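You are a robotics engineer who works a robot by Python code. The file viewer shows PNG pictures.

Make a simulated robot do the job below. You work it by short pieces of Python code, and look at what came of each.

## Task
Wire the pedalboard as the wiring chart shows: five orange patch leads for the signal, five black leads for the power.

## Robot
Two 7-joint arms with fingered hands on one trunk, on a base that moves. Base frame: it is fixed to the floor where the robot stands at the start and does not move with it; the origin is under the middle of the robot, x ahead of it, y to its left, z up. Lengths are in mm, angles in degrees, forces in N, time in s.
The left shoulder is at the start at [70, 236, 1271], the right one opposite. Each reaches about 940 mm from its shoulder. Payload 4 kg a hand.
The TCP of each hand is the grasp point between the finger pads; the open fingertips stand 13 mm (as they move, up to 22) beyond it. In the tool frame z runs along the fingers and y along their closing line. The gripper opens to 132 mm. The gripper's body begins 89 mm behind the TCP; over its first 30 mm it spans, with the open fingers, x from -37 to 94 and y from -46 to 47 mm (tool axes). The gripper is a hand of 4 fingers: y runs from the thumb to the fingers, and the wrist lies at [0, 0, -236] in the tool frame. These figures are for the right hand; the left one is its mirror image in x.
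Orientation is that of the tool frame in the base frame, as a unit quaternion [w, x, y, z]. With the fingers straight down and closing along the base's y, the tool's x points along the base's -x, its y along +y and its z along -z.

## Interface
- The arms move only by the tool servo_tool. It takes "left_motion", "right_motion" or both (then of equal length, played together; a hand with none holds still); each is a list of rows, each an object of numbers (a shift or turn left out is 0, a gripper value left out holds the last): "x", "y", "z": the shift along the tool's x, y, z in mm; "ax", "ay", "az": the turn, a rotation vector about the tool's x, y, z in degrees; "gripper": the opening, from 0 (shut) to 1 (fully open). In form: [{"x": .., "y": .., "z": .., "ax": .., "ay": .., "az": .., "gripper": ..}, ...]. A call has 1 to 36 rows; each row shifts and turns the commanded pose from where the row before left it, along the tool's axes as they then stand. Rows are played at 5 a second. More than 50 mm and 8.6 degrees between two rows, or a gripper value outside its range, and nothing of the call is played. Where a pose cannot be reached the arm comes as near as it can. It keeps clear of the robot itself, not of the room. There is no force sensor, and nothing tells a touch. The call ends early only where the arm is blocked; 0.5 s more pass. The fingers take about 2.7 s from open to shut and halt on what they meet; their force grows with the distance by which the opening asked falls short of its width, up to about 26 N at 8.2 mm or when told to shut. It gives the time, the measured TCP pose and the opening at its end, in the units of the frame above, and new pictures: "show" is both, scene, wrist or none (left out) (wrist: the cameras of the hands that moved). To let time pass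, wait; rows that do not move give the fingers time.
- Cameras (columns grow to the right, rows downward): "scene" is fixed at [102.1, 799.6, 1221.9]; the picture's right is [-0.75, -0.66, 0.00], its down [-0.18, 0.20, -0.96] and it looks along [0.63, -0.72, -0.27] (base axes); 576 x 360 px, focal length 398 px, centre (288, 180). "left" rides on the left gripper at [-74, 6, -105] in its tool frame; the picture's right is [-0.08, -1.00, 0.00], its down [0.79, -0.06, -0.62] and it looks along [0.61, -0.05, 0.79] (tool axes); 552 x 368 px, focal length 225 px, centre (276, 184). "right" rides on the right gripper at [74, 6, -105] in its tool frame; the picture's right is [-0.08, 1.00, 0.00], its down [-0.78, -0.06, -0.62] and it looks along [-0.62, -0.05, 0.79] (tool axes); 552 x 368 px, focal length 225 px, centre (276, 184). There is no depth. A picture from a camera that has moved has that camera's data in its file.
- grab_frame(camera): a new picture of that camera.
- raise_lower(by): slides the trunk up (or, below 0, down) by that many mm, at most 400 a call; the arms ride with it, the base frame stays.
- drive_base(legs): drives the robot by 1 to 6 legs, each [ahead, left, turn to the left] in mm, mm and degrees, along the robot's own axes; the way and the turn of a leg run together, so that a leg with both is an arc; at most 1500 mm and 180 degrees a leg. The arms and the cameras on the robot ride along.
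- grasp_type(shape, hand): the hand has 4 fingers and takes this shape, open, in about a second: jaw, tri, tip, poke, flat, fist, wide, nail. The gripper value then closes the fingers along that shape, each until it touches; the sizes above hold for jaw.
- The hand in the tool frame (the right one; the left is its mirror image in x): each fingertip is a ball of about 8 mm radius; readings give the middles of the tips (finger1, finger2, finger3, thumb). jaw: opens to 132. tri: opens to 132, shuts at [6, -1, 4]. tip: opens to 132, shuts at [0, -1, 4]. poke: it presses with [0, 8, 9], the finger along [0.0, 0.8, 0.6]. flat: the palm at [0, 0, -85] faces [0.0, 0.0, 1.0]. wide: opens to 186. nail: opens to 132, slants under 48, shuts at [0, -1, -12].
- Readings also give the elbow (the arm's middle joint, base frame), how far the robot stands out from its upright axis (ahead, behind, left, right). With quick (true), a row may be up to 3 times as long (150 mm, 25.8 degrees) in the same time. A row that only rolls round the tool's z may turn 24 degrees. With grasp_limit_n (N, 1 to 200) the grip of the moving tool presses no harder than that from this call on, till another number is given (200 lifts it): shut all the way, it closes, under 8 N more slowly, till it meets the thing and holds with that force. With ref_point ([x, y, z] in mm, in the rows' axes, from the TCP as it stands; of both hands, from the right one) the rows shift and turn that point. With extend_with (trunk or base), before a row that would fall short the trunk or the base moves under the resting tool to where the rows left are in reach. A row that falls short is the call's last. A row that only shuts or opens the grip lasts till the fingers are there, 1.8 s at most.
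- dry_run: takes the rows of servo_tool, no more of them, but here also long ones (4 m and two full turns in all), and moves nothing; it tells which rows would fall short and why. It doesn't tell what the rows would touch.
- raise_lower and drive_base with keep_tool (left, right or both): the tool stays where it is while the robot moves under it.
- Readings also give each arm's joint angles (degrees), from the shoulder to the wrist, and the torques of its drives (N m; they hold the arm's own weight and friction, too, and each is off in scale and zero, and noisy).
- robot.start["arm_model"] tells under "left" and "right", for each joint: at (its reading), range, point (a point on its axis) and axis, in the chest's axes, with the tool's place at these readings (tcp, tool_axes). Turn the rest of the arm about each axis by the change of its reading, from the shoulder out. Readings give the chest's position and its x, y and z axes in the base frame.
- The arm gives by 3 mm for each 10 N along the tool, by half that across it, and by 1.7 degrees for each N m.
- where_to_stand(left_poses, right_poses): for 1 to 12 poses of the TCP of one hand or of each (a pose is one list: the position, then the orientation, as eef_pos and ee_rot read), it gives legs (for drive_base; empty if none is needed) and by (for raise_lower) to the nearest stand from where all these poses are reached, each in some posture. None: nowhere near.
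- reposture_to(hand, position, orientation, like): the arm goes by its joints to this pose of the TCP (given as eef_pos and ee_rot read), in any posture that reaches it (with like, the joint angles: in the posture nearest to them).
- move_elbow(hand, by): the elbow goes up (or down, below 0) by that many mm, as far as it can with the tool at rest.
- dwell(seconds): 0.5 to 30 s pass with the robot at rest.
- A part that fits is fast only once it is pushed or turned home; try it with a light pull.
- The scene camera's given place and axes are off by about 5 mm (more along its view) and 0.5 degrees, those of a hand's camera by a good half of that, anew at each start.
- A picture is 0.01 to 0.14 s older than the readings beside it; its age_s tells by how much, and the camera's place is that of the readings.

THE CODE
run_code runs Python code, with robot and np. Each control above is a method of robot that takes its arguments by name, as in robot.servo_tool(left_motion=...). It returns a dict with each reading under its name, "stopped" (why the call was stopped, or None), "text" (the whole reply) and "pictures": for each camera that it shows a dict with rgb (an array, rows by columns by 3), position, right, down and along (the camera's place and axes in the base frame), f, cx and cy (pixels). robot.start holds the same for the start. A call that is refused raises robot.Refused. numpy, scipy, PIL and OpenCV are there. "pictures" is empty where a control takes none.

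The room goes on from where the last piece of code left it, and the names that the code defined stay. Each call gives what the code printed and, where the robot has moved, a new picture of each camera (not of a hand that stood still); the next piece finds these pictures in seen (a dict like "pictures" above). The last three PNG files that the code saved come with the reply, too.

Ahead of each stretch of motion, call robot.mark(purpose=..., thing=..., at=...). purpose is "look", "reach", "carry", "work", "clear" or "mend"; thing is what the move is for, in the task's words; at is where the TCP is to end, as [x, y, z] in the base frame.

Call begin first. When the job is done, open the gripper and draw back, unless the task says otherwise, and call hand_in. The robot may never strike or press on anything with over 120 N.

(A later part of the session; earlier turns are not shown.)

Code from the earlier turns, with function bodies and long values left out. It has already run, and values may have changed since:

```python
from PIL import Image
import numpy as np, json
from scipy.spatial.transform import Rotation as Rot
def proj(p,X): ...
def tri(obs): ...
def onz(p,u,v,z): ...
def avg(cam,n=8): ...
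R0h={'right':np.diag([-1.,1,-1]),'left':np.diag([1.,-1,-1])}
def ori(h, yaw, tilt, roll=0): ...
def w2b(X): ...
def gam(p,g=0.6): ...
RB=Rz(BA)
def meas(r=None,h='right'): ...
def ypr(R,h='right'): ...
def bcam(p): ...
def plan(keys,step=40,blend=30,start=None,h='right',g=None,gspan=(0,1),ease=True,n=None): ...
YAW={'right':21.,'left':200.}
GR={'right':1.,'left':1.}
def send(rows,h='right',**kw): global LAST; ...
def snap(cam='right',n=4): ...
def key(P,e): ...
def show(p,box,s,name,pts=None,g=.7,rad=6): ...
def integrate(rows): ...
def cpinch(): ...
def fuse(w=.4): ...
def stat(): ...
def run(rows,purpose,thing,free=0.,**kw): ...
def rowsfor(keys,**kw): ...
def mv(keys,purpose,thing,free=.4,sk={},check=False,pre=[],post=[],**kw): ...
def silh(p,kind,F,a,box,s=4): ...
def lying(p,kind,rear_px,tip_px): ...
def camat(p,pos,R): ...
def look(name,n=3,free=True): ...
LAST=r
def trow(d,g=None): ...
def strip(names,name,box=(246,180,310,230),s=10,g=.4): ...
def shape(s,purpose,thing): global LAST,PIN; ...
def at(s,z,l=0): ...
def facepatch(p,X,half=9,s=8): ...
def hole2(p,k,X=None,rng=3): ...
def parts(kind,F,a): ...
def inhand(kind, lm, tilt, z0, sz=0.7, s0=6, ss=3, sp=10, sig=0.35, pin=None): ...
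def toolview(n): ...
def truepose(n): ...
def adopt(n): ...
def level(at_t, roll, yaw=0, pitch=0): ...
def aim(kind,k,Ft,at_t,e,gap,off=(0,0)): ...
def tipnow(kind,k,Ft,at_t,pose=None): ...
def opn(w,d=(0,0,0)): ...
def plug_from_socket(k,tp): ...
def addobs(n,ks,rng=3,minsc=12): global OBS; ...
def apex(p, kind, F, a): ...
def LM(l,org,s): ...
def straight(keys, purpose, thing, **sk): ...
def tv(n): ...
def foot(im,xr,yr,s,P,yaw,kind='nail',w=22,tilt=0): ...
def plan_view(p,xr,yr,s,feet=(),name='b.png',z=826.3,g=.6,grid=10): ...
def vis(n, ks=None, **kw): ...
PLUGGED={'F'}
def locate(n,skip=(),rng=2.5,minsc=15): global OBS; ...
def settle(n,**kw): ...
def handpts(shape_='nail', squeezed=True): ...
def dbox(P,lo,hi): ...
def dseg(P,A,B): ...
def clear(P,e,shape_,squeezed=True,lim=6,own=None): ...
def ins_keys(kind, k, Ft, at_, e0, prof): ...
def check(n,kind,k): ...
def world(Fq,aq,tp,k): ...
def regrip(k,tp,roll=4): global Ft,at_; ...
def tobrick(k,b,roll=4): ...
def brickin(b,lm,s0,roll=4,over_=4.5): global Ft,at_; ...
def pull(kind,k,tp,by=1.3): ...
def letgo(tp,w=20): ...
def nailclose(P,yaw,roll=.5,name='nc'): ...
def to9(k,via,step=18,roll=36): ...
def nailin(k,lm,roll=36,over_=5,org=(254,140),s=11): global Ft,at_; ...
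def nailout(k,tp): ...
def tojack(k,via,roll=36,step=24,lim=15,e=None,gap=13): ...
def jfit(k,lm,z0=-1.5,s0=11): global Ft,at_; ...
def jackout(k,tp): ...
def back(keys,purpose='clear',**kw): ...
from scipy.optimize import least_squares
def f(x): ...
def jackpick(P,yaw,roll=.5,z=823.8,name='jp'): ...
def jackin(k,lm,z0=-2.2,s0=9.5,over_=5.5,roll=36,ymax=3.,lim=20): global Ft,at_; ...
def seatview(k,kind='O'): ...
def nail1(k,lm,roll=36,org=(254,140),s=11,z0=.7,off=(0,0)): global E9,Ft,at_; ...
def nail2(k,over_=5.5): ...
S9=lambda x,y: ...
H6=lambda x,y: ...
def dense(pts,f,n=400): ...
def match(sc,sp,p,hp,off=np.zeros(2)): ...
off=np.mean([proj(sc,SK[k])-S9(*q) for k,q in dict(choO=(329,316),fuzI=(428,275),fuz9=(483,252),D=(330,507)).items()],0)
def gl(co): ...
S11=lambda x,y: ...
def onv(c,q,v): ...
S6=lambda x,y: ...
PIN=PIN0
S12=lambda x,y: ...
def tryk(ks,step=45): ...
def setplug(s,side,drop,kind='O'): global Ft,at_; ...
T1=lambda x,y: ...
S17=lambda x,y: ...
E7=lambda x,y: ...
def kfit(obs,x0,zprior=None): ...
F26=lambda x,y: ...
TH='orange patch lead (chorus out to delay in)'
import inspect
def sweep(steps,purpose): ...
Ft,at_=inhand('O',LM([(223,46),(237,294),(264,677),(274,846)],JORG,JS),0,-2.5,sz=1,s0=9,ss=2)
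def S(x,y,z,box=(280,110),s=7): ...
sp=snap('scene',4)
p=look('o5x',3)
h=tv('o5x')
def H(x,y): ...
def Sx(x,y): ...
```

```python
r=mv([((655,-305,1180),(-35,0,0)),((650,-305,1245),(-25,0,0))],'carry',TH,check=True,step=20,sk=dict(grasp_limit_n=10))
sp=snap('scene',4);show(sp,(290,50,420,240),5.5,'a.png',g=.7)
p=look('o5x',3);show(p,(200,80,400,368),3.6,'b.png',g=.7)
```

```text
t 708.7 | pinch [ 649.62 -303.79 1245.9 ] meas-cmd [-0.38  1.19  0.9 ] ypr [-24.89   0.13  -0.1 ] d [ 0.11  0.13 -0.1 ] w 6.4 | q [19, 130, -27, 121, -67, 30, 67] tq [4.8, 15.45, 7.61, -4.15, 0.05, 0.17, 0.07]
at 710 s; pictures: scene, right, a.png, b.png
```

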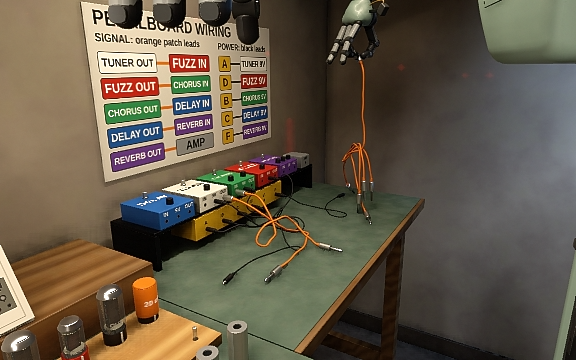

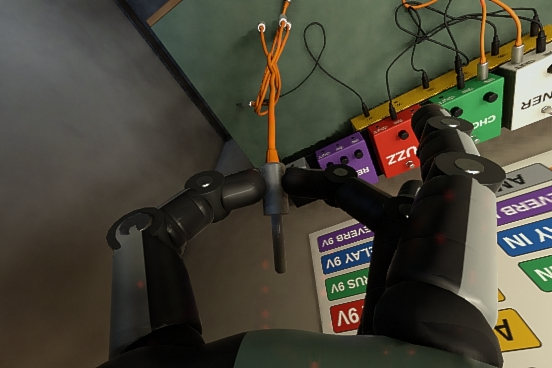

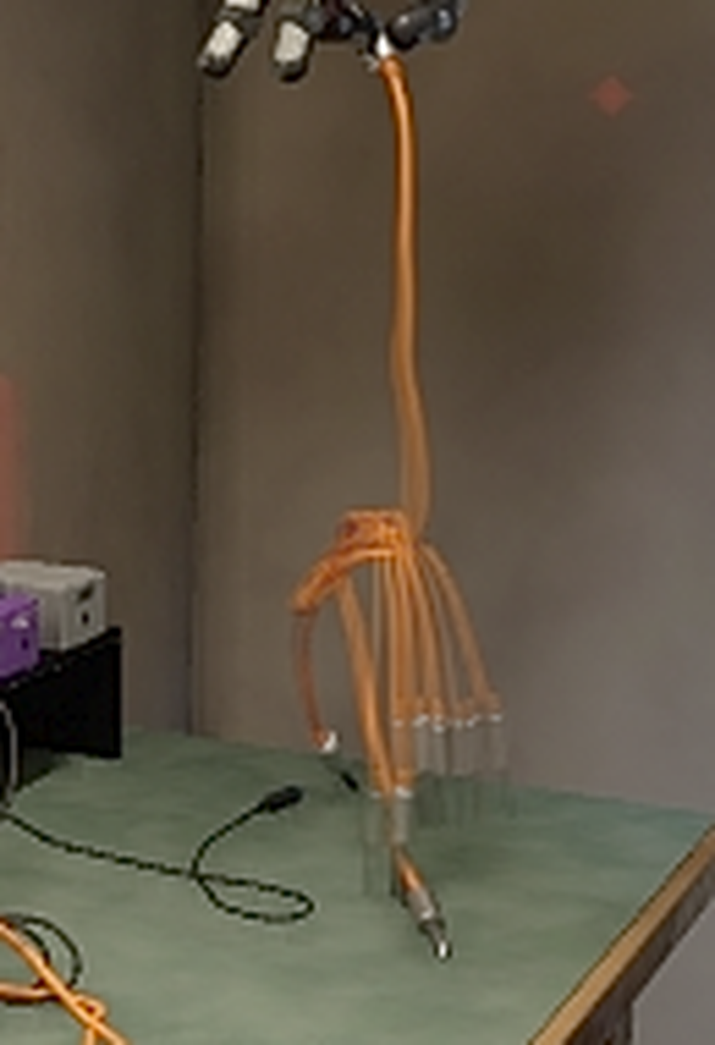

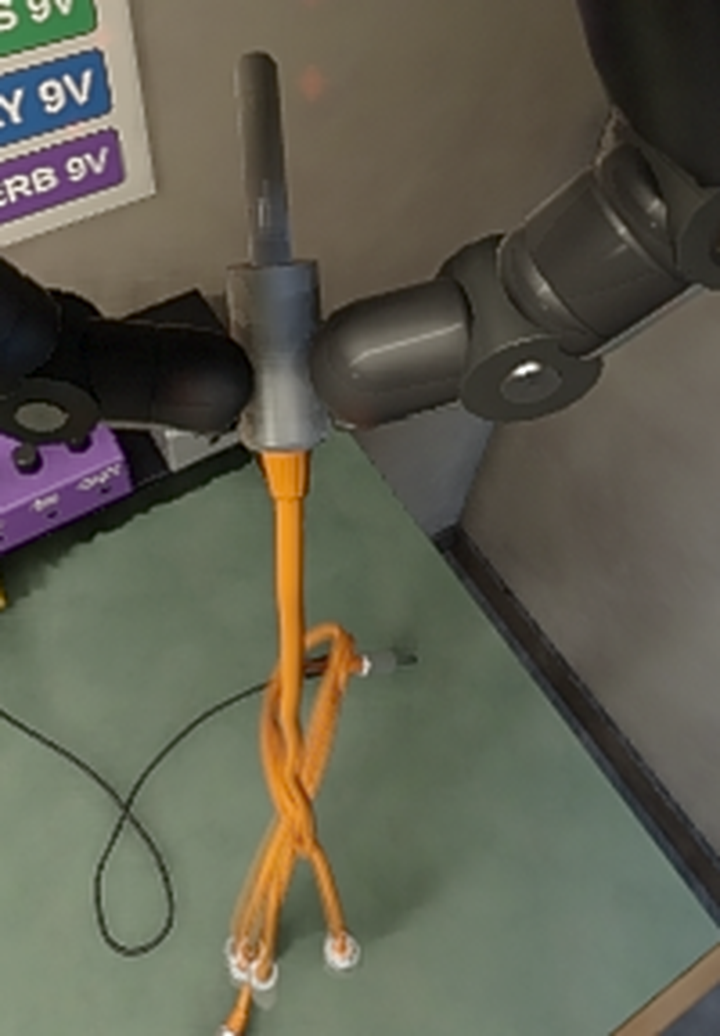

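```python
r=robot.dwell(seconds=2.5)
sp=snap('scene',3);show(sp,(335,130,395,230),10,'a.png',g=.7)
p=look('o5x',2);show(p,(250,235,330,368),7.5,'b.png',g=.7)
```

```text
at 714 s; pictures: scene, a.png, b.png
```

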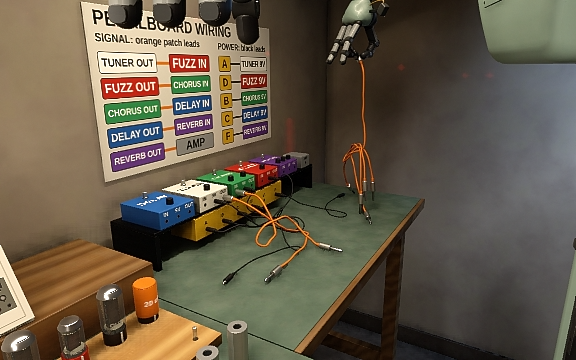

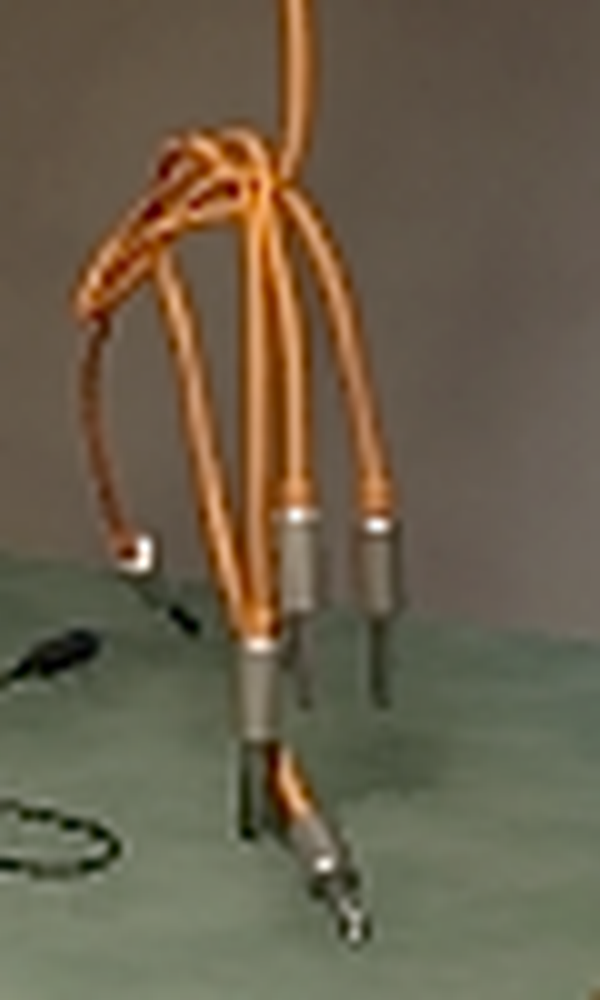

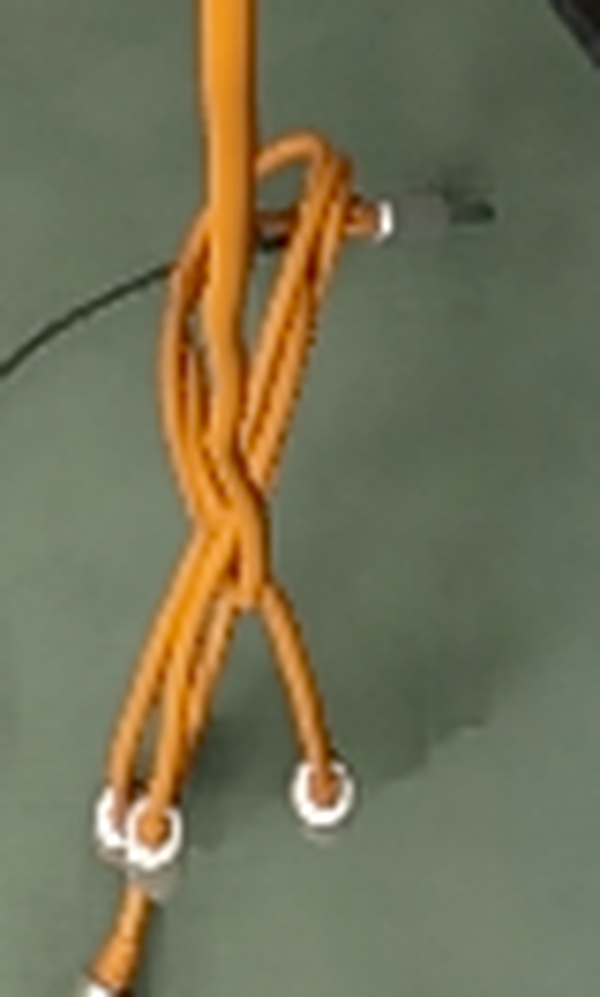

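```python
r=mv([((665,-255,1325),(-15,0,0))],'carry',TH,check=True,step=22,sk=dict(grasp_limit_n=10))
if r:
    r=robot.dwell(seconds=1)
    sp=snap('scene',1);show(sp,(300,100,400,240),7,'a.png',g=.7)
    p=look('o5x',1);show(p,(220,200,350,368),6,'b.png',g=.7)
```

```text
t 716.2 | pinch [ 663.36 -254.4  1325.81] meas-cmd [-1.63  0.55  0.79] ypr [-15.24   0.13  -0.34] d [-0.24  0.13 -0.34] w 5.6 | q [13, 137, -11, 118, -71, 42, 61] tq [6.68, 13.68, 6.25, -5.18, -0.04, 0.01, -0.05]
at 718 s; pictures: scene, right, a.png, b.png
```

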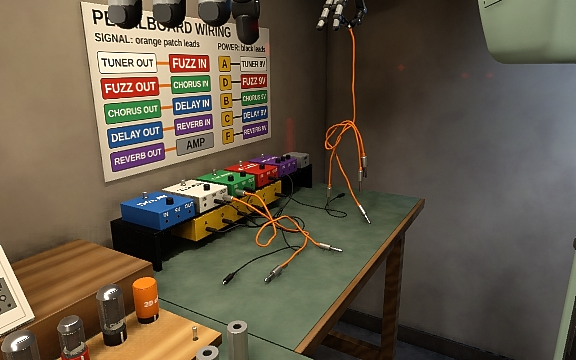

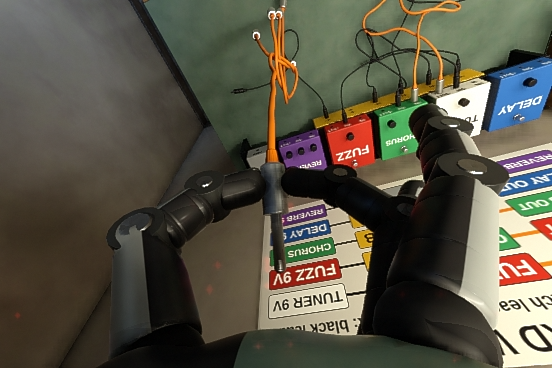

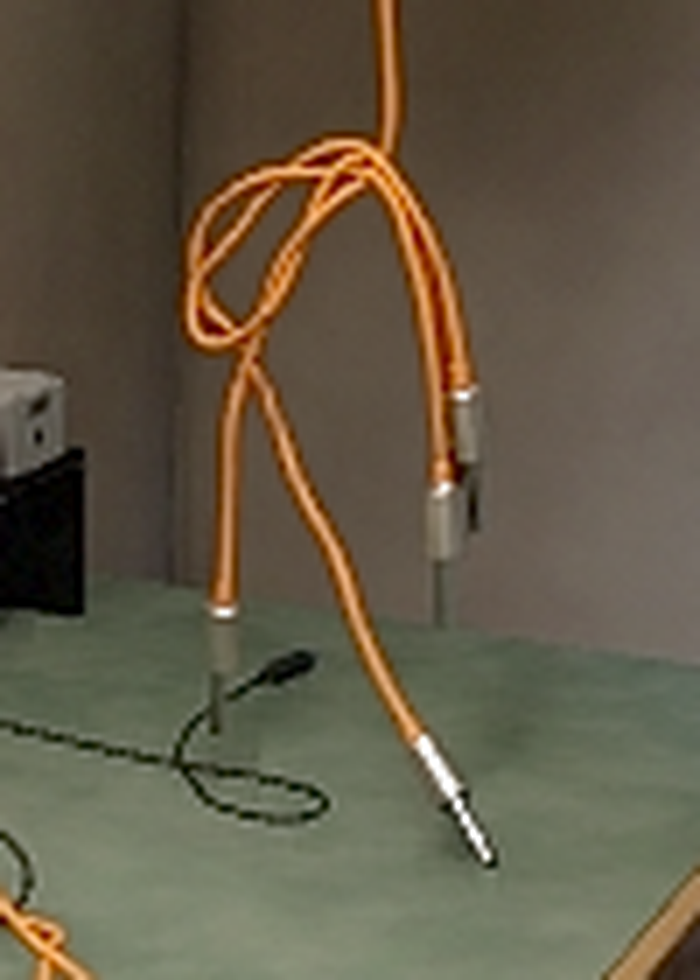

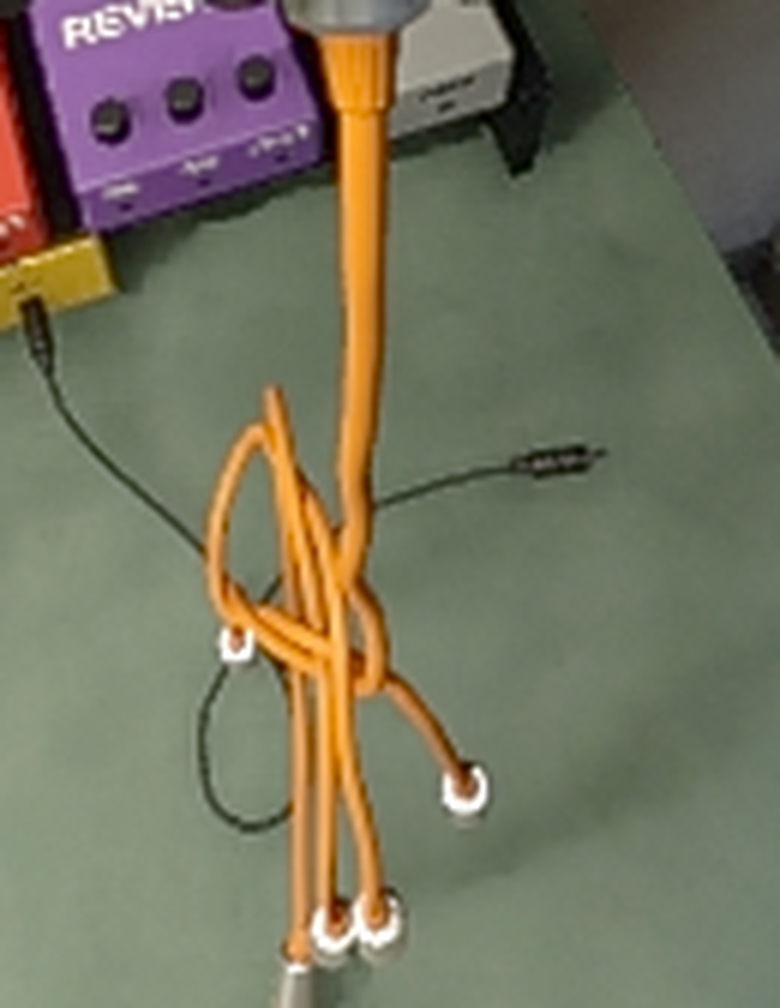

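```python
sp=snap('scene',6);p=look('o5x',6);h=tv('o5x')
show(sp,(320,110,385,230),9,'a.png',g=.7)
show(p,(245,250,315,368),9,'b.png',g=.7)
pl,Rl=meas(h='left');print(pl,ypr(Rl,'left'),Rl.round(2),YAW,GR)
print({k:LAST[k] for k in LAST if k.startswith('left') or 'chest' in k})
print(R0h)
```

```text
[ 432.4   540.63 1252.7 ] [-158.84    0.08   -0.14] [[-0.93 -0.36 -0.  ]
 [-0.36  0.93  0.  ]
 [ 0.    0.   -1.  ]] {'right': np.float64(-15.24256977303252), 'left': 200.0} {'right': 0.0, 'left': 1.0}
{'left_eef_pos': [321.3, 613.2, 1252.7], 'left_ee_rot': [-0.001, -0.277, 0.961, 0.001], 'left_gripper_width': 131.8, 'left_shape': 'jaw', 'left_fingertips': [[-22.8, 74.3, 4.7], [0.2, 73.8, 5.2], [22.9, 73.9, 5.0], [-0.4, -76.2, 3.9]], 'left_joint angles': [-15.1, 133.9, 22.2, 126.7, -62.8, 33.3, -120.3], 'left_joint torques': [10.67, 8.52, 5.69, -4.62, 0.0, -0.06, -0.08], 'left_elbow': [32.6, 604.9, 1644.5], 'chest position': [150.8, 113.1, 1411.8], 'chest axes': [[0.8478, 0.5303, -0.002], [-0.5303, 0.8478, 0.0004], [0.0019, 0.0007, 1.0]]}
{'right': array([[-1.,  0.,  0.],
       [ 0.,  1.,  0.],
       [ 0.,  0., -1.]]), 'left': array([[ 1.,  0.,  0.],
       [ 0., -1.,  0.],
       [ 0.,  0., -1.]])}
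at 720 s; pictures: a.png, b.png
```

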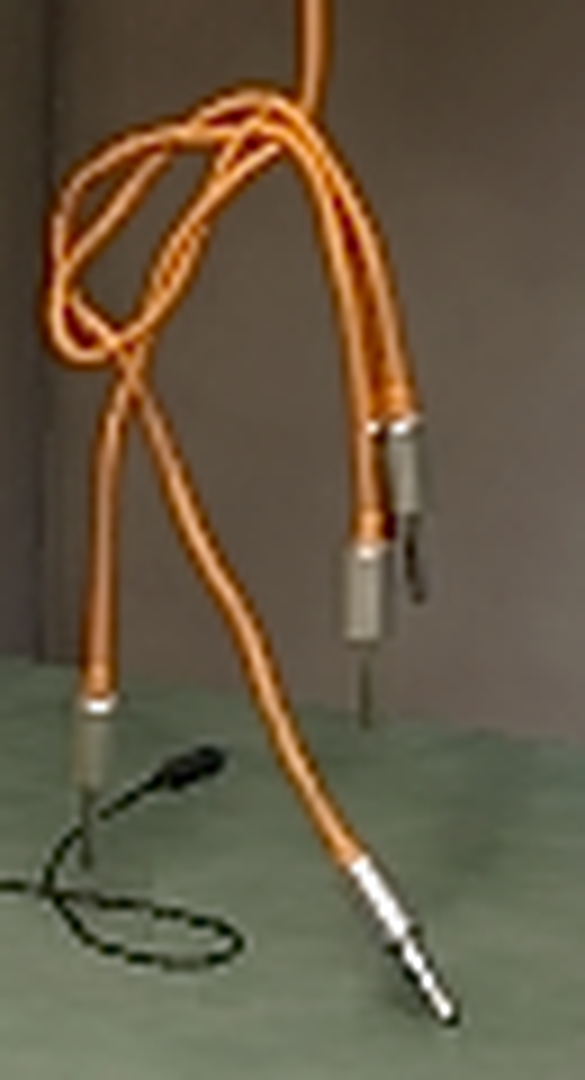

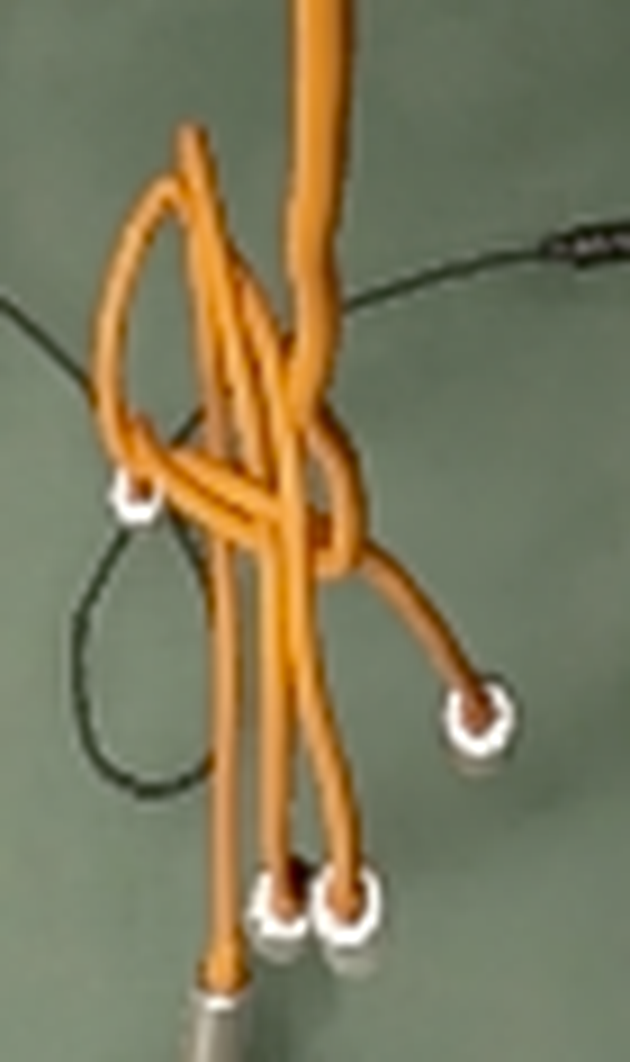

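```python
def H(x,y):return (h,245+x/9,250+y/9)
def Sx(x,y):return (sp,320+x/9-off[0],110+y/9-off[1])
PT={}
for n,(a_,b_) in dict(O3a=((283,908),(367,550)),O4x=((345,908),(403,428)),O4y=((478,717),(380,428)),O5t=((135,495),(97,705)),O3b=((222,995),(355,862)),J=((345,560),(305,130)),arch=((190,130),(60,230))).items():
    PT[n]=tri([H(*a_),Sx(*b_)]);print(n,PT[n][0].round(1),PT[n][1])
m=robot.start['arm_model']['left'];print(m)
print(w2b(np.array(LAST['chest position'])),w2b(np.array(LAST['right_elbow'])),w2b(np.array(LAST['left_elbow'])))
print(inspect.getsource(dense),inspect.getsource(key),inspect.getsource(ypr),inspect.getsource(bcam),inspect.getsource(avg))
```

```text
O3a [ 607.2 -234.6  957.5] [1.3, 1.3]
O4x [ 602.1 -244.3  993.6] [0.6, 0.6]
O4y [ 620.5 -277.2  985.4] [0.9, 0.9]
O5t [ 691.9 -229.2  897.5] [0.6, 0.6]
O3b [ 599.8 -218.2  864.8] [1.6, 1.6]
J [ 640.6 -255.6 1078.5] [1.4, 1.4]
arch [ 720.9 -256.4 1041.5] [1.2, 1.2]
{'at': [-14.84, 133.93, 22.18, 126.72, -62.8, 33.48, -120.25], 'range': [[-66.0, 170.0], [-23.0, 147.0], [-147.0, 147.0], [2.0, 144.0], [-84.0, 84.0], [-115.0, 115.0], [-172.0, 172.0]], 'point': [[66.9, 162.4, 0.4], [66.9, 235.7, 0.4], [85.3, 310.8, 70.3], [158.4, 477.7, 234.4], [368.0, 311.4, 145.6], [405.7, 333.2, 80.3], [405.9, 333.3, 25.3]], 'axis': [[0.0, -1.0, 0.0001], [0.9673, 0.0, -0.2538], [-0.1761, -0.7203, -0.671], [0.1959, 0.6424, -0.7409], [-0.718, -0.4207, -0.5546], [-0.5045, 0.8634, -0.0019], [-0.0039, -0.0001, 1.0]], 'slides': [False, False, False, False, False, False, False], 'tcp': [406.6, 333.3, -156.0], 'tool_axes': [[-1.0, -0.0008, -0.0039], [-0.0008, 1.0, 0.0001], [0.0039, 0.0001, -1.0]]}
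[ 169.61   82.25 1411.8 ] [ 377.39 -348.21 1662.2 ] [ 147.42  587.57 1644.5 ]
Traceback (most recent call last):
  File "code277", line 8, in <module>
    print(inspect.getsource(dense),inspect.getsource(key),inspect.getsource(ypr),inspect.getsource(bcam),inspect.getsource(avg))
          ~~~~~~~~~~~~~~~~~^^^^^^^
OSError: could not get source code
at 720 s; pictures: none, as the robot has not moved
```

```python
ESTL=list(meas(h='left'))
def lrows(keys,**kw):
    return plan([(np.array(P,float),np.array(e,float)) for P,e in keys],start=tuple(ESTL),h='left',**kw)
def lmv(keys,purpose,thing,sk={},dry=False,post=[],**kw):
    rows,end,y=lrows(keys,**kw);rows=rows+list(post)
    d=robot.dry_run(left_motion=rows[:36])
    if 'every row is in reach' not in d['text'] or dry:print(len(rows),d['text'][:600]);return None
    robot.mark(purpose=purpose,thing=thing,at=[round(float(x),1) for x in RB@end[0]])
    YAW['left']=y;r=send(rows,'left',**sk);ESTL[:]=end
    pm,Rm=meas(h='left');print('L t',r['clock'],pm.round(1),(pm-end[0]).round(1),ypr(Rm,'left').round(1),'w',r['left_gripper_width'],np.round(r['left_joint angles']).astype(int).tolist(),r['left_joint torques'],'| R w',r['right_gripper_width'],r['stopped'])
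    return r
G0=np.array([610.,-242,1022]);eL=(135,-65,0);zL=ori('left',*eL)[:,2];print(zL)
lmv([((450,200,1190),(165,-30,0)),(G0-150*zL,eL),(G0,eL)],'reach',TH,dry=True,step=45)
lmv([((450,200,1190),(165,-30,0)),(G0-150*zL,eL),(G0,eL),((540,-90,930),(125,-55,0))],'reach',TH,dry=True,step=48)
```

```text
[ 0.64 -0.64 -0.42]
22 left hand would fall short: row 4, 5, 6, 7, 8, 9, 10, 11, 12, 13, 14, 15, 16, 17 (row 4: joint 4 at its end (1 is at the shoulder); short by 31.0 mm and 4.0 degrees; no clear posture reaches the last pose from here; it does with the base -71.0 mm ahead and -71.0 to the left; with extend_with the robot looks for a place from which the rows are in reach)
left fingertips at the last pose, as now bent (base frame): [[696.0, -68.0, 1042.0], [688.0, -63.0, 1021.0], [680.0, -58.0, 1000.0], [603.0, -187.0, 1022.0]]
24 left hand would fall short: row 4, 5, 6, 7, 8, 9, 10, 11, 12, 13, 14, 15, 16, 21, 22, 23, 24 (row 4: joint 4 at its end (1 is at the shoulder); short by 45.0 mm and 6.0 degrees; another posture of the arm reaches the last pose; with extend_with the robot looks for a place from which the rows are in reach)
left fingertips at the last pose, as now bent (base frame): [[609.0, 55.0, 947.0], [600.0, 64.0, 928.0], [590.0, 74.0, 909.0], [495.0, -43.0, 929.0]]
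at 720 s; pictures: scene
```

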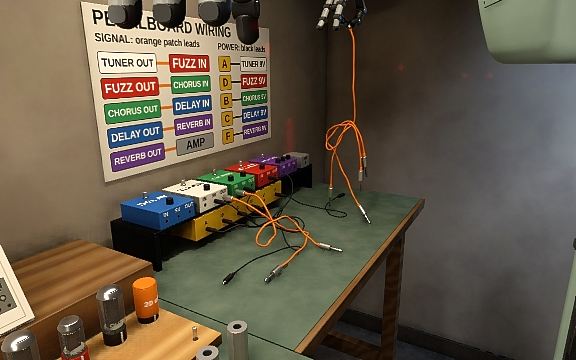

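```python
for eL in [(135,-65,0),(140,-50,0),(145,-60,0)]:
    zL=ori('left',*eL)[:,2]
    lmv([((560,280,1130),(175,-15,0)),(G0-170*zL+[30,20,-10],eL),(G0-80*zL,eL),(G0,eL)],'reach',TH,dry=True,step=45)
    lmv([((560,280,1130),(175,-15,0)),(G0-170*zL+[30,20,-10],eL),(G0,eL),((560,-90,930),(125,-45,0))],'reach',TH,dry=True,step=48)
```

```text
22 left hand would fall short: row 7, 8, 9, 10, 11, 12, 13, 14, 15, 16, 17, 18, 19, 20, 21, 22 (row 7: joint 1, 2 at its end (1 is at the shoulder); short by 20.0 mm and 2.0 degrees; no clear posture reaches the last pose from here; it does with the base -71.0 mm ahead and -71.0 to the left; with extend_with the robot looks for a place from which the rows are in reach)
left fingertips at the last pose, as now bent (base frame): [[696.0, -69.0, 1043.0], [688.0, -63.0, 1022.0], [680.0, -58.0, 1001.0], [603.0, -187.0, 1022.0]]
24 left hand would fall short: row 7, 8, 9, 10, 11, 12, 13, 14, 15, 16, 17, 18, 19 (row 7: joint 1, 2 at its end (1 is at the shoulder); short by 40.0 mm and 4.0 degrees; another posture of the arm reaches the last pose; with extend_with the robot looks for a place from which the rows are in reach)
left fingertips at the last pose, as now bent (base frame): [[630.0, 57.0, 944.0], [619.0, 68.0, 928.0], [607.0, 80.0, 911.0], [514.0, -39.0, 928.0]]
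22 left hand would fall short: row 7, 8, 9, 10, 11, 12, 13, 14, 15, 16, 17, 18, 19, 20, 21, 22 (row 7: joint 1, 2 at its end (1 is at the shoulder); short by 23.0 mm and 2.0 degrees; no clear posture reaches the last pose from here; it does with the base -71.0 mm ahead and -71.0 to the left; with extend_with the robot looks for a place from which the rows are in reach)
left fingertips at the last pose, as now bent (base frame): [[694.0, -66.0, 1038.0], [681.0, -59.0, 1020.0], [669.0, -52.0, 1003.0], [608.0, -190.0, 1021.0]]
24 left hand would fall short: row 7, 8, 9, 10, 11, 12, 13, 14, 15, 16, 17, 18, 19, 22, 23, 24 (row 7: joint 1, 2 at its end (1 is at the shoulder); short by 47.0 mm and 5.0 degrees; another posture of the arm reaches the last pose; with extend_with the robot looks for a place from which the rows are in reach)
left fingertips at the last pose, as now bent (base frame): [[630.0, 57.0, 944.0], [619.0, 68.0, 928.0], [607.0, 80.0, 911.0], [514.0, -39.0, 928.0]]
22 left hand would fall short: row 7, 8, 9, 10, 11, 12, 13, 14, 15, 16, 17, 18, 19, 20, 21, 22 (row 7: joint 1, 2 at its end (1 is at the shoulder); short by 23.0 mm and 2.0 degrees; no clear posture reaches the last pose from here; it does with the base -71.0 mm ahead and -71.0 to the left; with extend_with the robot looks for a place from which the rows are in reach)
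left fingertips at the last pose, as now bent (base frame): [[687.0, -61.0, 1041.0], [676.0, -56.0, 1021.0], [666.0, -52.0, 1001.0], [614.0, -193.0, 1022.0]]
24 left hand would fall short: row 7, 8, 9, 10, 11, 12, 13, 14, 15, 16, 17, 18, 19 (row 7: joint 1, 2 at its end (1 is at the shoulder); short by 45.0 mm and 4.0 degrees; another posture of the arm reaches the last pose; with extend_with the robot looks for a place from which the rows are in reach)
left fingertips at the last pose, as now bent (base frame): [[630.0, 57.0, 944.0], [619.0, 68.0, 927.0], [607.0, 80.0, 911.0], [514.0, -39.0, 928.0]]
at 720 s; pictures: scene
```

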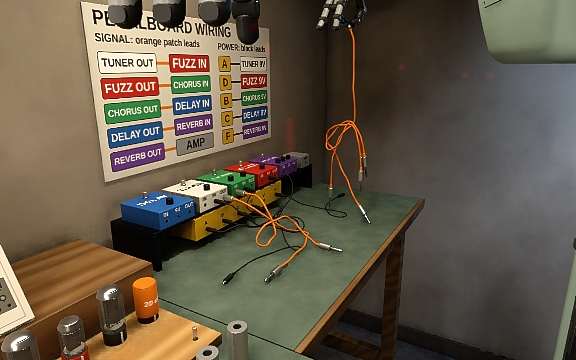

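```python
def FKarm(hd,q):
    m=robot.start['arm_model'][hd];R=np.eye(3);t=np.zeros(3);pts=[]
    for i in range(7):
        a_=np.array(m['axis'][i]);pt=np.array(m['point'][i]);pts.append(R@pt+t)
        Ri=Rot.from_rotvec(a_/np.linalg.norm(a_)*np.radians(q[i]-m['at'][i])).as_matrix()
        t=t+R@(pt-Ri@pt);R=R@Ri
    C=RB.T@np.array(LAST['chest axes']).T;c=RB.T@np.array(LAST['chest position'])
    return c+C@(R@np.array(m['tcp'])+t),C@R@np.array(m['tool_axes']).T,[c+C@x for x in pts]
print(FKarm('left',LAST['left_joint angles'])[:2])
rngL=np.array(robot.start['arm_model']['left']['range'])
def IKs(hd,P,R,n=40):
    rg=np.array(robot.start['arm_model'][hd]['range']);out=[];rs=np.random.default_rng(0)
    for _ in range(n):
        q0=rg[:,0]+rs.random(7)*(rg[:,1]-rg[:,0])
        def f(q):
            p_,R_,_=FKarm(hd,q);return np.r_[p_-P,300*Rot.from_matrix(R_.T@R).as_rotvec()]
        s=least_squares(f,q0,bounds=(rg[:,0],rg[:,1]),max_nfev=60)
        if s.cost<1:out.append(s.x)
    return out
for eL in [(135,-65,0),(135,-45,0)]:
    for q in sorted(IKs('left',G0,ori('left',*eL),16),key=lambda q:q[2]):print(eL,q.round(0),FKarm('left',q)[2][3].round(0))
```

```text
(array([ 429.23,  539.49, 1253.68]), array([[-0.93, -0.36,  0.  ],
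       [-0.36,  0.93,  0.  ],
       [-0.  ,  0.  , -1.  ]]))
(135, -65, 0) [  50.  -23. -113.   76.   11.  -42.  156.] [ 418.  257. 1203.]
(135, -65, 0) [  2. -23. -72.  76.  10. -32.  83.] [ 226.  183. 1104.]
at 720 s; pictures: none, as the robot has not moved
```

```python
def curve3(hpts,spts):
    hp=np.array(hpts,float);t=np.linspace(0,len(hp)-1,80);hh=np.c_[np.interp(t,range(len(hp)),hp[:,0]),np.interp(t,range(len(hp)),hp[:,1])]
    for x,y in spts:
        best=min((tri([H(*q),Sx(x,y)]) for q in hh),key=lambda r:abs(r[1][0]));print('  ',best[0].round(1),best[1])
def ontrack(hpts,zs):
    for q,z in zip(hpts,zs):
        X=onz(*H(*q),z);print('  ',X.round(1),((proj(sp,X)+off-[320,110])*9).round(0))
print('O3a');ontrack([(283,900),(275,820),(275,740),(275,660),(275,580)],[967,1015,1045,1065,1078])
print('O4x');ontrack([(345,900),(343,820),(320,740),(300,660),(295,580)],[1003,1035,1057,1072,1083])
for eL in [(115,-65,0),(105,-70,0),(90,-65,0),(115,-50,0)]:
    for q in sorted(IKs('left',G0+[0,0,15],ori('left',*eL),12),key=lambda q:q[2]):print(eL,q.round(0),FKarm('left',q)[2][3].round(0))
```

```text
O3a
   [ 606.8 -235.3  967. ] [375. 519.]
   [ 616.  -236.9 1015. ] [355. 357.]
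   [ 624.1 -239.7 1045. ] [337. 253.]
   [ 632.1 -242.5 1065. ] [318. 183.]
   [ 640.4 -245.4 1078. ] [298. 136.]
O4x
   [ 602.4 -244.5 1003. ] [406. 397.]
   [ 611.4 -246.6 1035. ] [385. 287.]
   [ 620.9 -245.8 1057. ] [357. 211.]
   [ 630.2 -245.7 1072. ] [330. 159.]
   [ 638.7 -247.9 1083. ] [307. 119.]
(105, -70, 0) [ 44. -16. -90.  70. -18.  -6. 133.] [ 404.  292. 1179.]
(90, -65, 0) [ 53. -23. -88.  55. -34.  10. 131.] [ 436.  261. 1227.]
at 720 s; pictures: none, as the robot has not moved
```

```python
def bestIK(hd,P,R,seeds):
    rg=np.array(robot.start['arm_model'][hd]['range']);best=(-1,None)
    for q0 in seeds:
        def f(q):
            p_,R_,_=FKarm(hd,q);m=np.minimum(q-rg[:,0],rg[:,1]-q);return np.r_[p_-P,300*Rot.from_matrix(R_.T@R).as_rotvec(),.05*np.maximum(0,25-m)]
        s=least_squares(f,q0,bounds=(rg[:,0],rg[:,1]),max_nfev=80)
        if np.linalg.norm(s.fun[:6])<2:
            m=np.minimum(s.x-rg[:,0],rg[:,1]-s.x).min()
            if m>best[0]:best=(m,s.x)
    return best
seeds=[[44,-10,-90,70,-18,-6,133],[100,10,-120,70,0,-20,150],[20,0,-70,80,0,0,60],[-30,110,60,90,-40,0,-100],[120,60,-130,80,20,30,-100]]
for P in [(612,-240,1030),(630,-150,1030),(630,-60,1030)]:
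  for eL in [(135,-65,0),(105,-70,0),(90,-75,0),(120,-45,0)]:
    m,q=bestIK('left',np.array(P,float),ori('left',*eL),seeds)
    print(P,eL,round(m,1),None if q is None else (q.round(0),FKarm('left',q)[2][3].round(0)))
```

```text
(612, -240, 1030) (135, -65, 0) 4.3 (array([ 27., -19., -93.,  77.,  12., -38., 119.]), array([ 332.,  246., 1127.]))
(612, -240, 1030) (105, -70, 0) 7.2 (array([ 44., -16., -90.,  68., -18.,  -5., 132.]), array([ 402.,  291., 1177.]))
(612, -240, 1030) (90, -75, 0) 1.6 (array([ 52., -21., -98.,  52., -19.,  23., 135.]), array([ 432.,  269., 1218.]))
(612, -240, 1030) (120, -45, 0) -1 None
(630, -150, 1030) (135, -65, 0) 17.9 (array([ 34.,  -5., -91.,  90.,   6., -39., 127.]), array([ 349.,  337., 1127.]))
(630, -150, 1030) (105, -70, 0) 19.9 (array([ 49.,  -3., -90.,  79., -18.,  -1., 137.]), array([ 408.,  372., 1185.]))
(630, -150, 1030) (90, -75, 0) 14.5 (array([ 56.,  -9., -96.,  63., -21.,  25., 136.]), array([ 436.,  349., 1218.]))
(630, -150, 1030) (120, -45, 0) 9.2 (array([ 44., -14., -76.,  81., -45., -42., 149.]), array([ 406.,  305., 1179.]))
(630, -60, 1030) (135, -65, 0) 31.3 (array([ 31.,   8., -83., 102.,  -1., -37., 126.]), array([ 312.,  410., 1116.]))
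(630, -60, 1030) (105, -70, 0) 32.4 (array([ 47.,   9., -83.,  88., -25.,   2., 133.]), array([ 377.,  442., 1176.]))
(630, -60, 1030) (90, -75, 0) 26.3 (array([ 51.,   3., -82.,  71., -36.,  25., 124.]), array([ 406.,  414., 1195.]))
(630, -60, 1030) (120, -45, 0) 21.1 (array([ 40.,  -2., -68.,  93., -53., -41., 148.]), array([ 380.,  372., 1156.]))
at 720 s; pictures: none, as the robot has not moved
```

```python
setplug(9.3,-.3,-2.3)
PL0=set(PLUGGED)
PLUGGED.update({'amp','rev9','revI'})
for roll in (20,30,36,43,50,58):
    e=(2,0,roll);print('revO roll',roll,end=' ');clear(aim('O','revO',Ft,at_,e,-29.8),e,'nail',own='revO',lim=6)
for roll in (30,36,43,50):
    e=(2,0,roll);print('revO -17 roll',roll,end=' ');clear(aim('O','revO',Ft,at_,e,-13),e,'nail',own='revO',lim=6)
PLUGGED.clear();PLUGGED.update(PL0)
for roll in (20,30,36,43):
    e=(2,0,roll);print('amp',roll,end=' ');clear(aim('O','amp',Ft,at_,e,-29.8),e,'nail',own='amp',lim=6)
    print('choO',roll,end=' ');clear(aim('O','choO',Ft,at_,e,-29.8),e,'nail',own='choO',lim=6)
e=(2,0,36);tryk([((700,-300,1000),(0,0,20)),(aim('O','amp',Ft,at_,e,-36),e)])
```

```text
revO roll 20 clear: {'wingF/rev': -8.4, 'thumb/plug amp': -2.7, 'wingF/knob-231': -0.7, 'finger/plug rev9': 1.3, 'thumb/ampbox': 4.0, 'wingF/plug revI': 4.5}
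revO roll 30 clear: {'thumb/plug amp': -9.8, 'wingF/rev': -5.1, 'wingF/knob-231': 0.5, 'thumb/ampbox': 3.7}
revO roll 36 clear: {'thumb/plug amp': -9.6, 'wingF/knob-231': 1.8, 'wingF/rev': 2.7, 'thumb/ampbox': 3.4}
revO roll 43 clear: {'thumb/plug amp': -11.2, 'thumb/ampbox': 3.3, 'wingF/knob-231': 4.7, 'thumb/shelf': 5.2}
revO roll 50 clear: {'thumb/plug amp': -14.8, 'palm/ampbox': -3.8, 'thumb/ampbox': 2.9, 'thumb/shelf': 4.3}
revO roll 58 clear: {'thumb/plug amp': -18.6, 'palm/ampbox': -12.0, 'thumb/ampbox': 2.5, 'thumb/shelf': 4.0}
revO -17 roll 30 clear: {'thumb/plug amp': -6.7}
revO -17 roll 36 clear: {'thumb/plug amp': -6.6}
revO -17 roll 43 clear: {'thumb/plug amp': -7.7}
revO -17 roll 50 clear: {'thumb/plug amp': -11.0, 'palm/ampbox': -2.8}
amp 20 clear: {'wingF/rev': -8.4, 'wingF/knob-298': 0.5}
choO 20 clear: {'wingF/cho': -8.4, 'wingF/knob-3': -1.0, 'finger/plug cho9': 1.3, 'thumb/fuz': 3.6, 'wingF/plug choI': 4.5}
amp 30 clear: {'wingF/rev': -5.1, 'wingF/knob-298': 1.1}
choO 30 clear: {'wingF/cho': -5.1, 'wingF/knob-3': 0.5, 'thumb/plug fuz9': 1.7, 'thumb/fuz': 3.3}
amp 36 clear: {'wingF/knob-298': 1.7, 'wingF/rev': 2.7}
choO 36 clear: {'thumb/plug fuz9': 1.0, 'wingF/knob-3': 2.2, 'wingF/cho': 2.7, 'thumb/fuz': 3.0, 'palm/knob-147': 3.3}
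amp 43 clear: {'thumb/shelf': 5.8, 'wingF/knob-298': 6.0}
choO 43 clear: {'palm/knob-147': -5.5, 'thumb/plug fuz9': -0.9, 'thumb/fuz': 2.9, 'thumb/shelf': 4.8, 'wingF/knob-3': 4.8}
14 right hand would fall short: row 13, 14 (row 13: the arm is stretched; short by 4.0 mm and 0.0 degrees; the last pose is in reach with the trunk moved by -50.0 mm; with extend_with the robot looks for a place from which the rows are in reach)
at 720 s; pictures: scene
```

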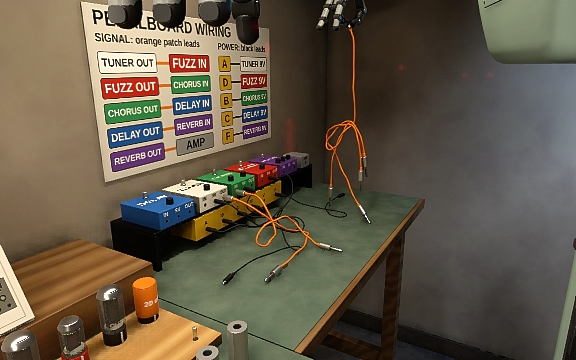

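```python
r=mv([((705,-280,1300),(-15,0,0)),((745,-280,1190),(0,0,0)),((735,-260,1100),(15,0,0))],'mend',TH,check=True,step=22,sk=dict(grasp_limit_n=10))
if r:
    sp=snap('scene',3);show(sp,(280,90,420,250),6.5,'a.png',g=.7)
    p=look('o5x',2);Image.fromarray(gam(p,.7)['rgb']).resize((1104,736),Image.LANCZOS).save('b.png')
```

```text
t 723.6 | pinch [ 737.07 -260.03 1097.4 ] meas-cmd [ 2.07 -0.   -2.59] ypr [15.35  0.03  0.11] d [0.35 0.03 0.11] w 5.6 | q [-22, 122, -9, 109, -49, 18, 35] tq [11.35, 15.43, 6.09, -2.13, 0.0, 0.09, 0.05]
at 724 s; pictures: scene, right, a.png, b.png
```

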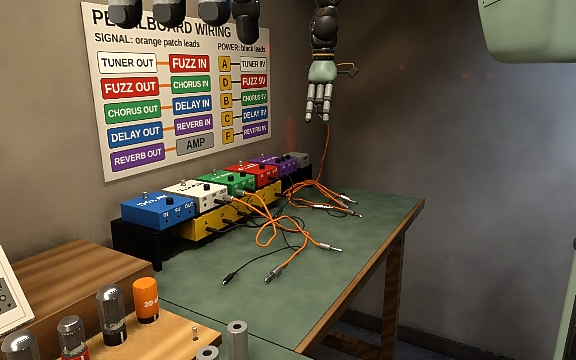

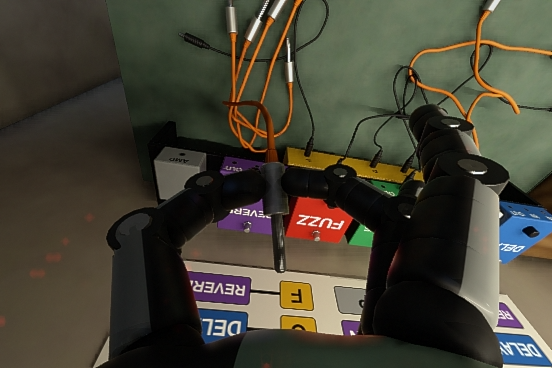

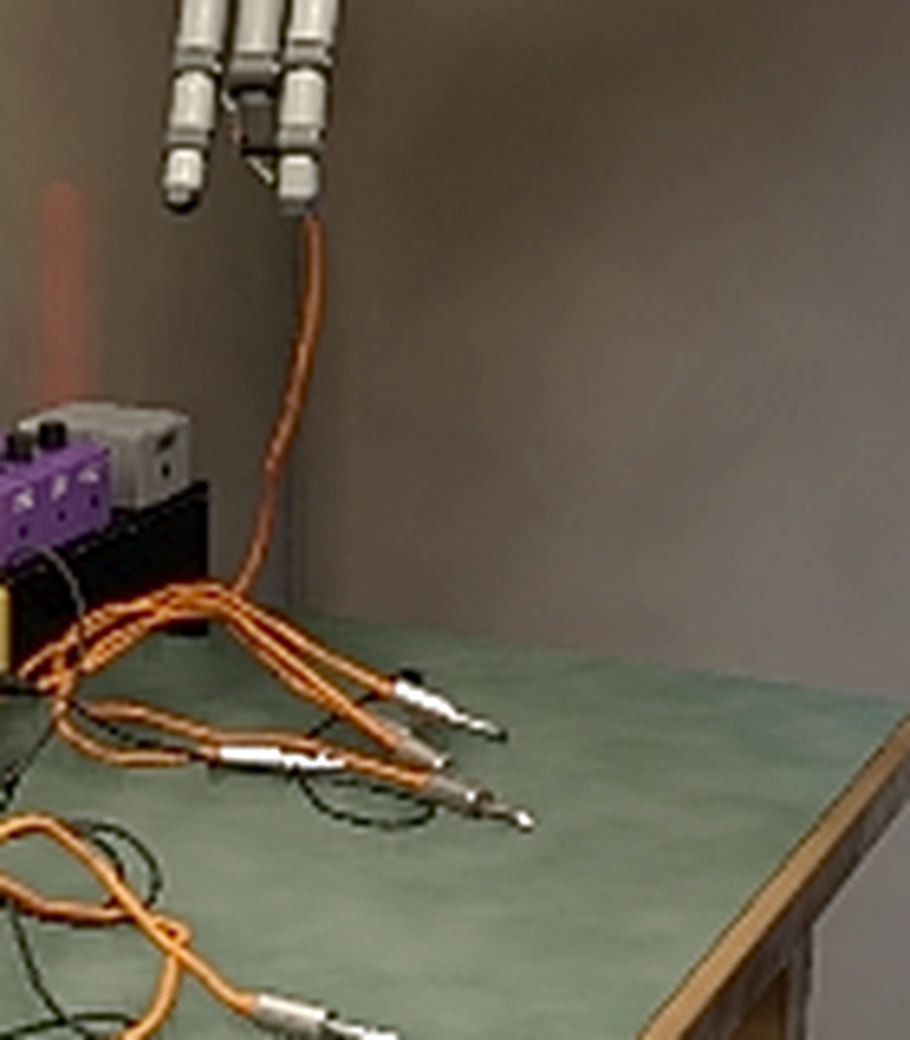

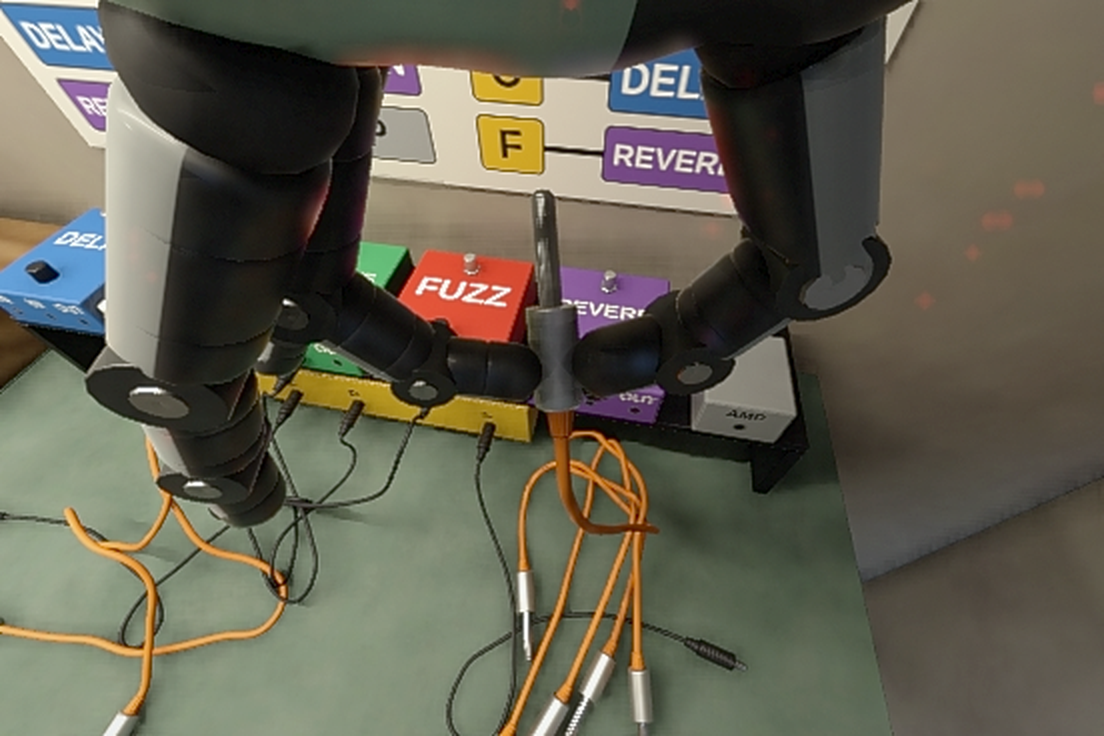

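```python
r=mv([((690,-190,985),(70,0,0)),((652,-124,880),(110,0,.5)),((650,-120,834),(110,0,.5))],'mend',TH,check=True,step=30,sk=dict(grasp_limit_n=10))
if r:
    sp=snap('scene',3);show(sp,(260,130,400,270),7,'a.png',g=.7)
    p=look('o5x',2);Image.fromarray(gam(p,.7)['rgb']).resize((1104,736),Image.LANCZOS).save('b.png')
```

```text
right hand would fall short: row 17, 18, 19, 20, 21 (row 17: joint 1, 2 at its end (1 is at the shoulder); short by 11.0 mm and 3.0 degrees; another posture of the arm reaches the last pose; with extend_with the robot looks for a place from which the rows are in reach)
right fingertips at the last pose, as now bent (base frame): [[607.0, -54.0, 824.0], [652.0, 0.0, 837.0], [577.0, -18.0, 825.0], [674.0, 13.0, 839.0]]
at 724 s; pictures: scene
```

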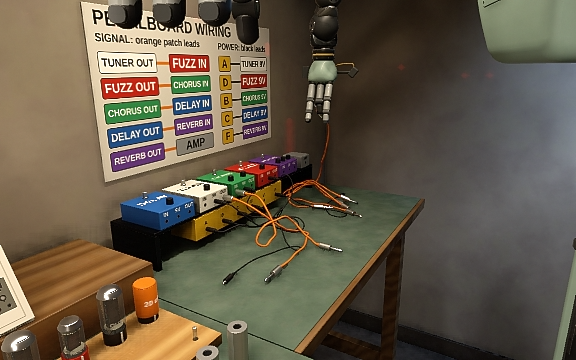

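```python
print(FKarm('right',LAST['right_joint angles'])[2][3].round(0),FKarm('right',[72,92,-131,101,-30,-9,144])[2][3].round(0),robot.start['arm_model']['right']['range'])
def TCPof(P,e):R=ori('right',*e);return np.array(P,float)-R@PIN,R
seedsR=[[-22,122,-9,109,-49,18,35],[70,89,-132,98,-28,-8,0],[20,60,-60,90,-20,0,0],[-30,60,20,80,0,0,-60]]
for P,e in [((650,-120,834),(110,0,0)),((825,-66,921),(0,0,36)),((735,-260,1100),(15,0,0))]:
    for sd in seedsR:
        m,q=bestIK('right',*TCPof(P,e),[sd]);print(P,round(m),None if q is None else (q.round(0),FKarm('right',q)[2][3].round(0)))
tryk([((690,-190,985),(70,0,0)),((652,-124,880),(110,0,.5)),((650,-120,834),(110,0,.5))],step=22)
tryk([((660,-260,950),(60,0,0)),((640,-200,860),(100,0,.5)),((650,-120,834),(110,0,.5))],step=22)
```

```text
[ 514. -355. 1568.] [ 446. -436. 1389.] [[-66.0, 170.0], [-23.0, 147.0], [-147.0, 147.0], [2.0, 144.0], [-84.0, 84.0], [-115.0, 115.0], [-172.0, 172.0]]
(650, -120, 834) -1 None
(650, -120, 834) 26 (array([  72.,   60., -121.,  102.,  -45.,  -17.,  -52.]), array([ 589., -316., 1336.]))
(650, -120, 834) 25 (array([ 41.,  63., -79., 100., -59., -25., -62.]), array([ 540., -344., 1277.]))
(650, -120, 834) 22 (array([ 33.,  62., -67., 100., -62., -28., -64.]), array([ 526., -347., 1261.]))
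(825, -66, 921) -1 None
(825, -66, 921) 34 (array([  74.,   60., -113.,   73.,  -29.,   31.,   43.]), array([ 594., -314., 1346.]))
(825, -66, 921) 25 (array([ 45.,  57., -60.,  66., -59.,  18.,  21.]), array([ 566., -314., 1274.]))
(825, -66, 921) 25 (array([ 45.,  57., -60.,  66., -59.,  18.,  21.]), array([ 566., -314., 1274.]))
(735, -260, 1100) 25 (array([-23., 122.,  -8., 109., -49.,  18.,  36.]), array([ 515., -354., 1567.]))
(735, -260, 1100) 0 (array([ 130.,   83., -134.,  104.,  -84.,    3.,   25.]), array([ 498., -410., 1435.]))
(735, -260, 1100) 0 (array([ 130.,   83., -134.,  104.,  -84.,    3.,   25.]), array([ 498., -410., 1435.]))
(735, -260, 1100) 25 (array([-22., 115.,  -2., 108., -59.,  15.,  32.]), array([ 508., -377., 1536.]))
28 right hand would fall short: row 23, 24, 25, 26, 27, 28 (row 23: joint 1, 2 at its end (1 is at the shoulder); short by 14.0 mm and 4.0 degrees; another posture of the arm reaches the last pose; with extend_with the robot looks for a place from which the rows 
27 right hand would fall short: row 20, 21, 22, 23, 24, 25, 26, 27 (row 20: joint 1 at its end (1 is at the shoulder); short by 12.0 mm and 4.0 degrees; another posture of the arm reaches the last pose; with extend_with the robot looks for a place from which the
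at 724 s; pictures: scene
```

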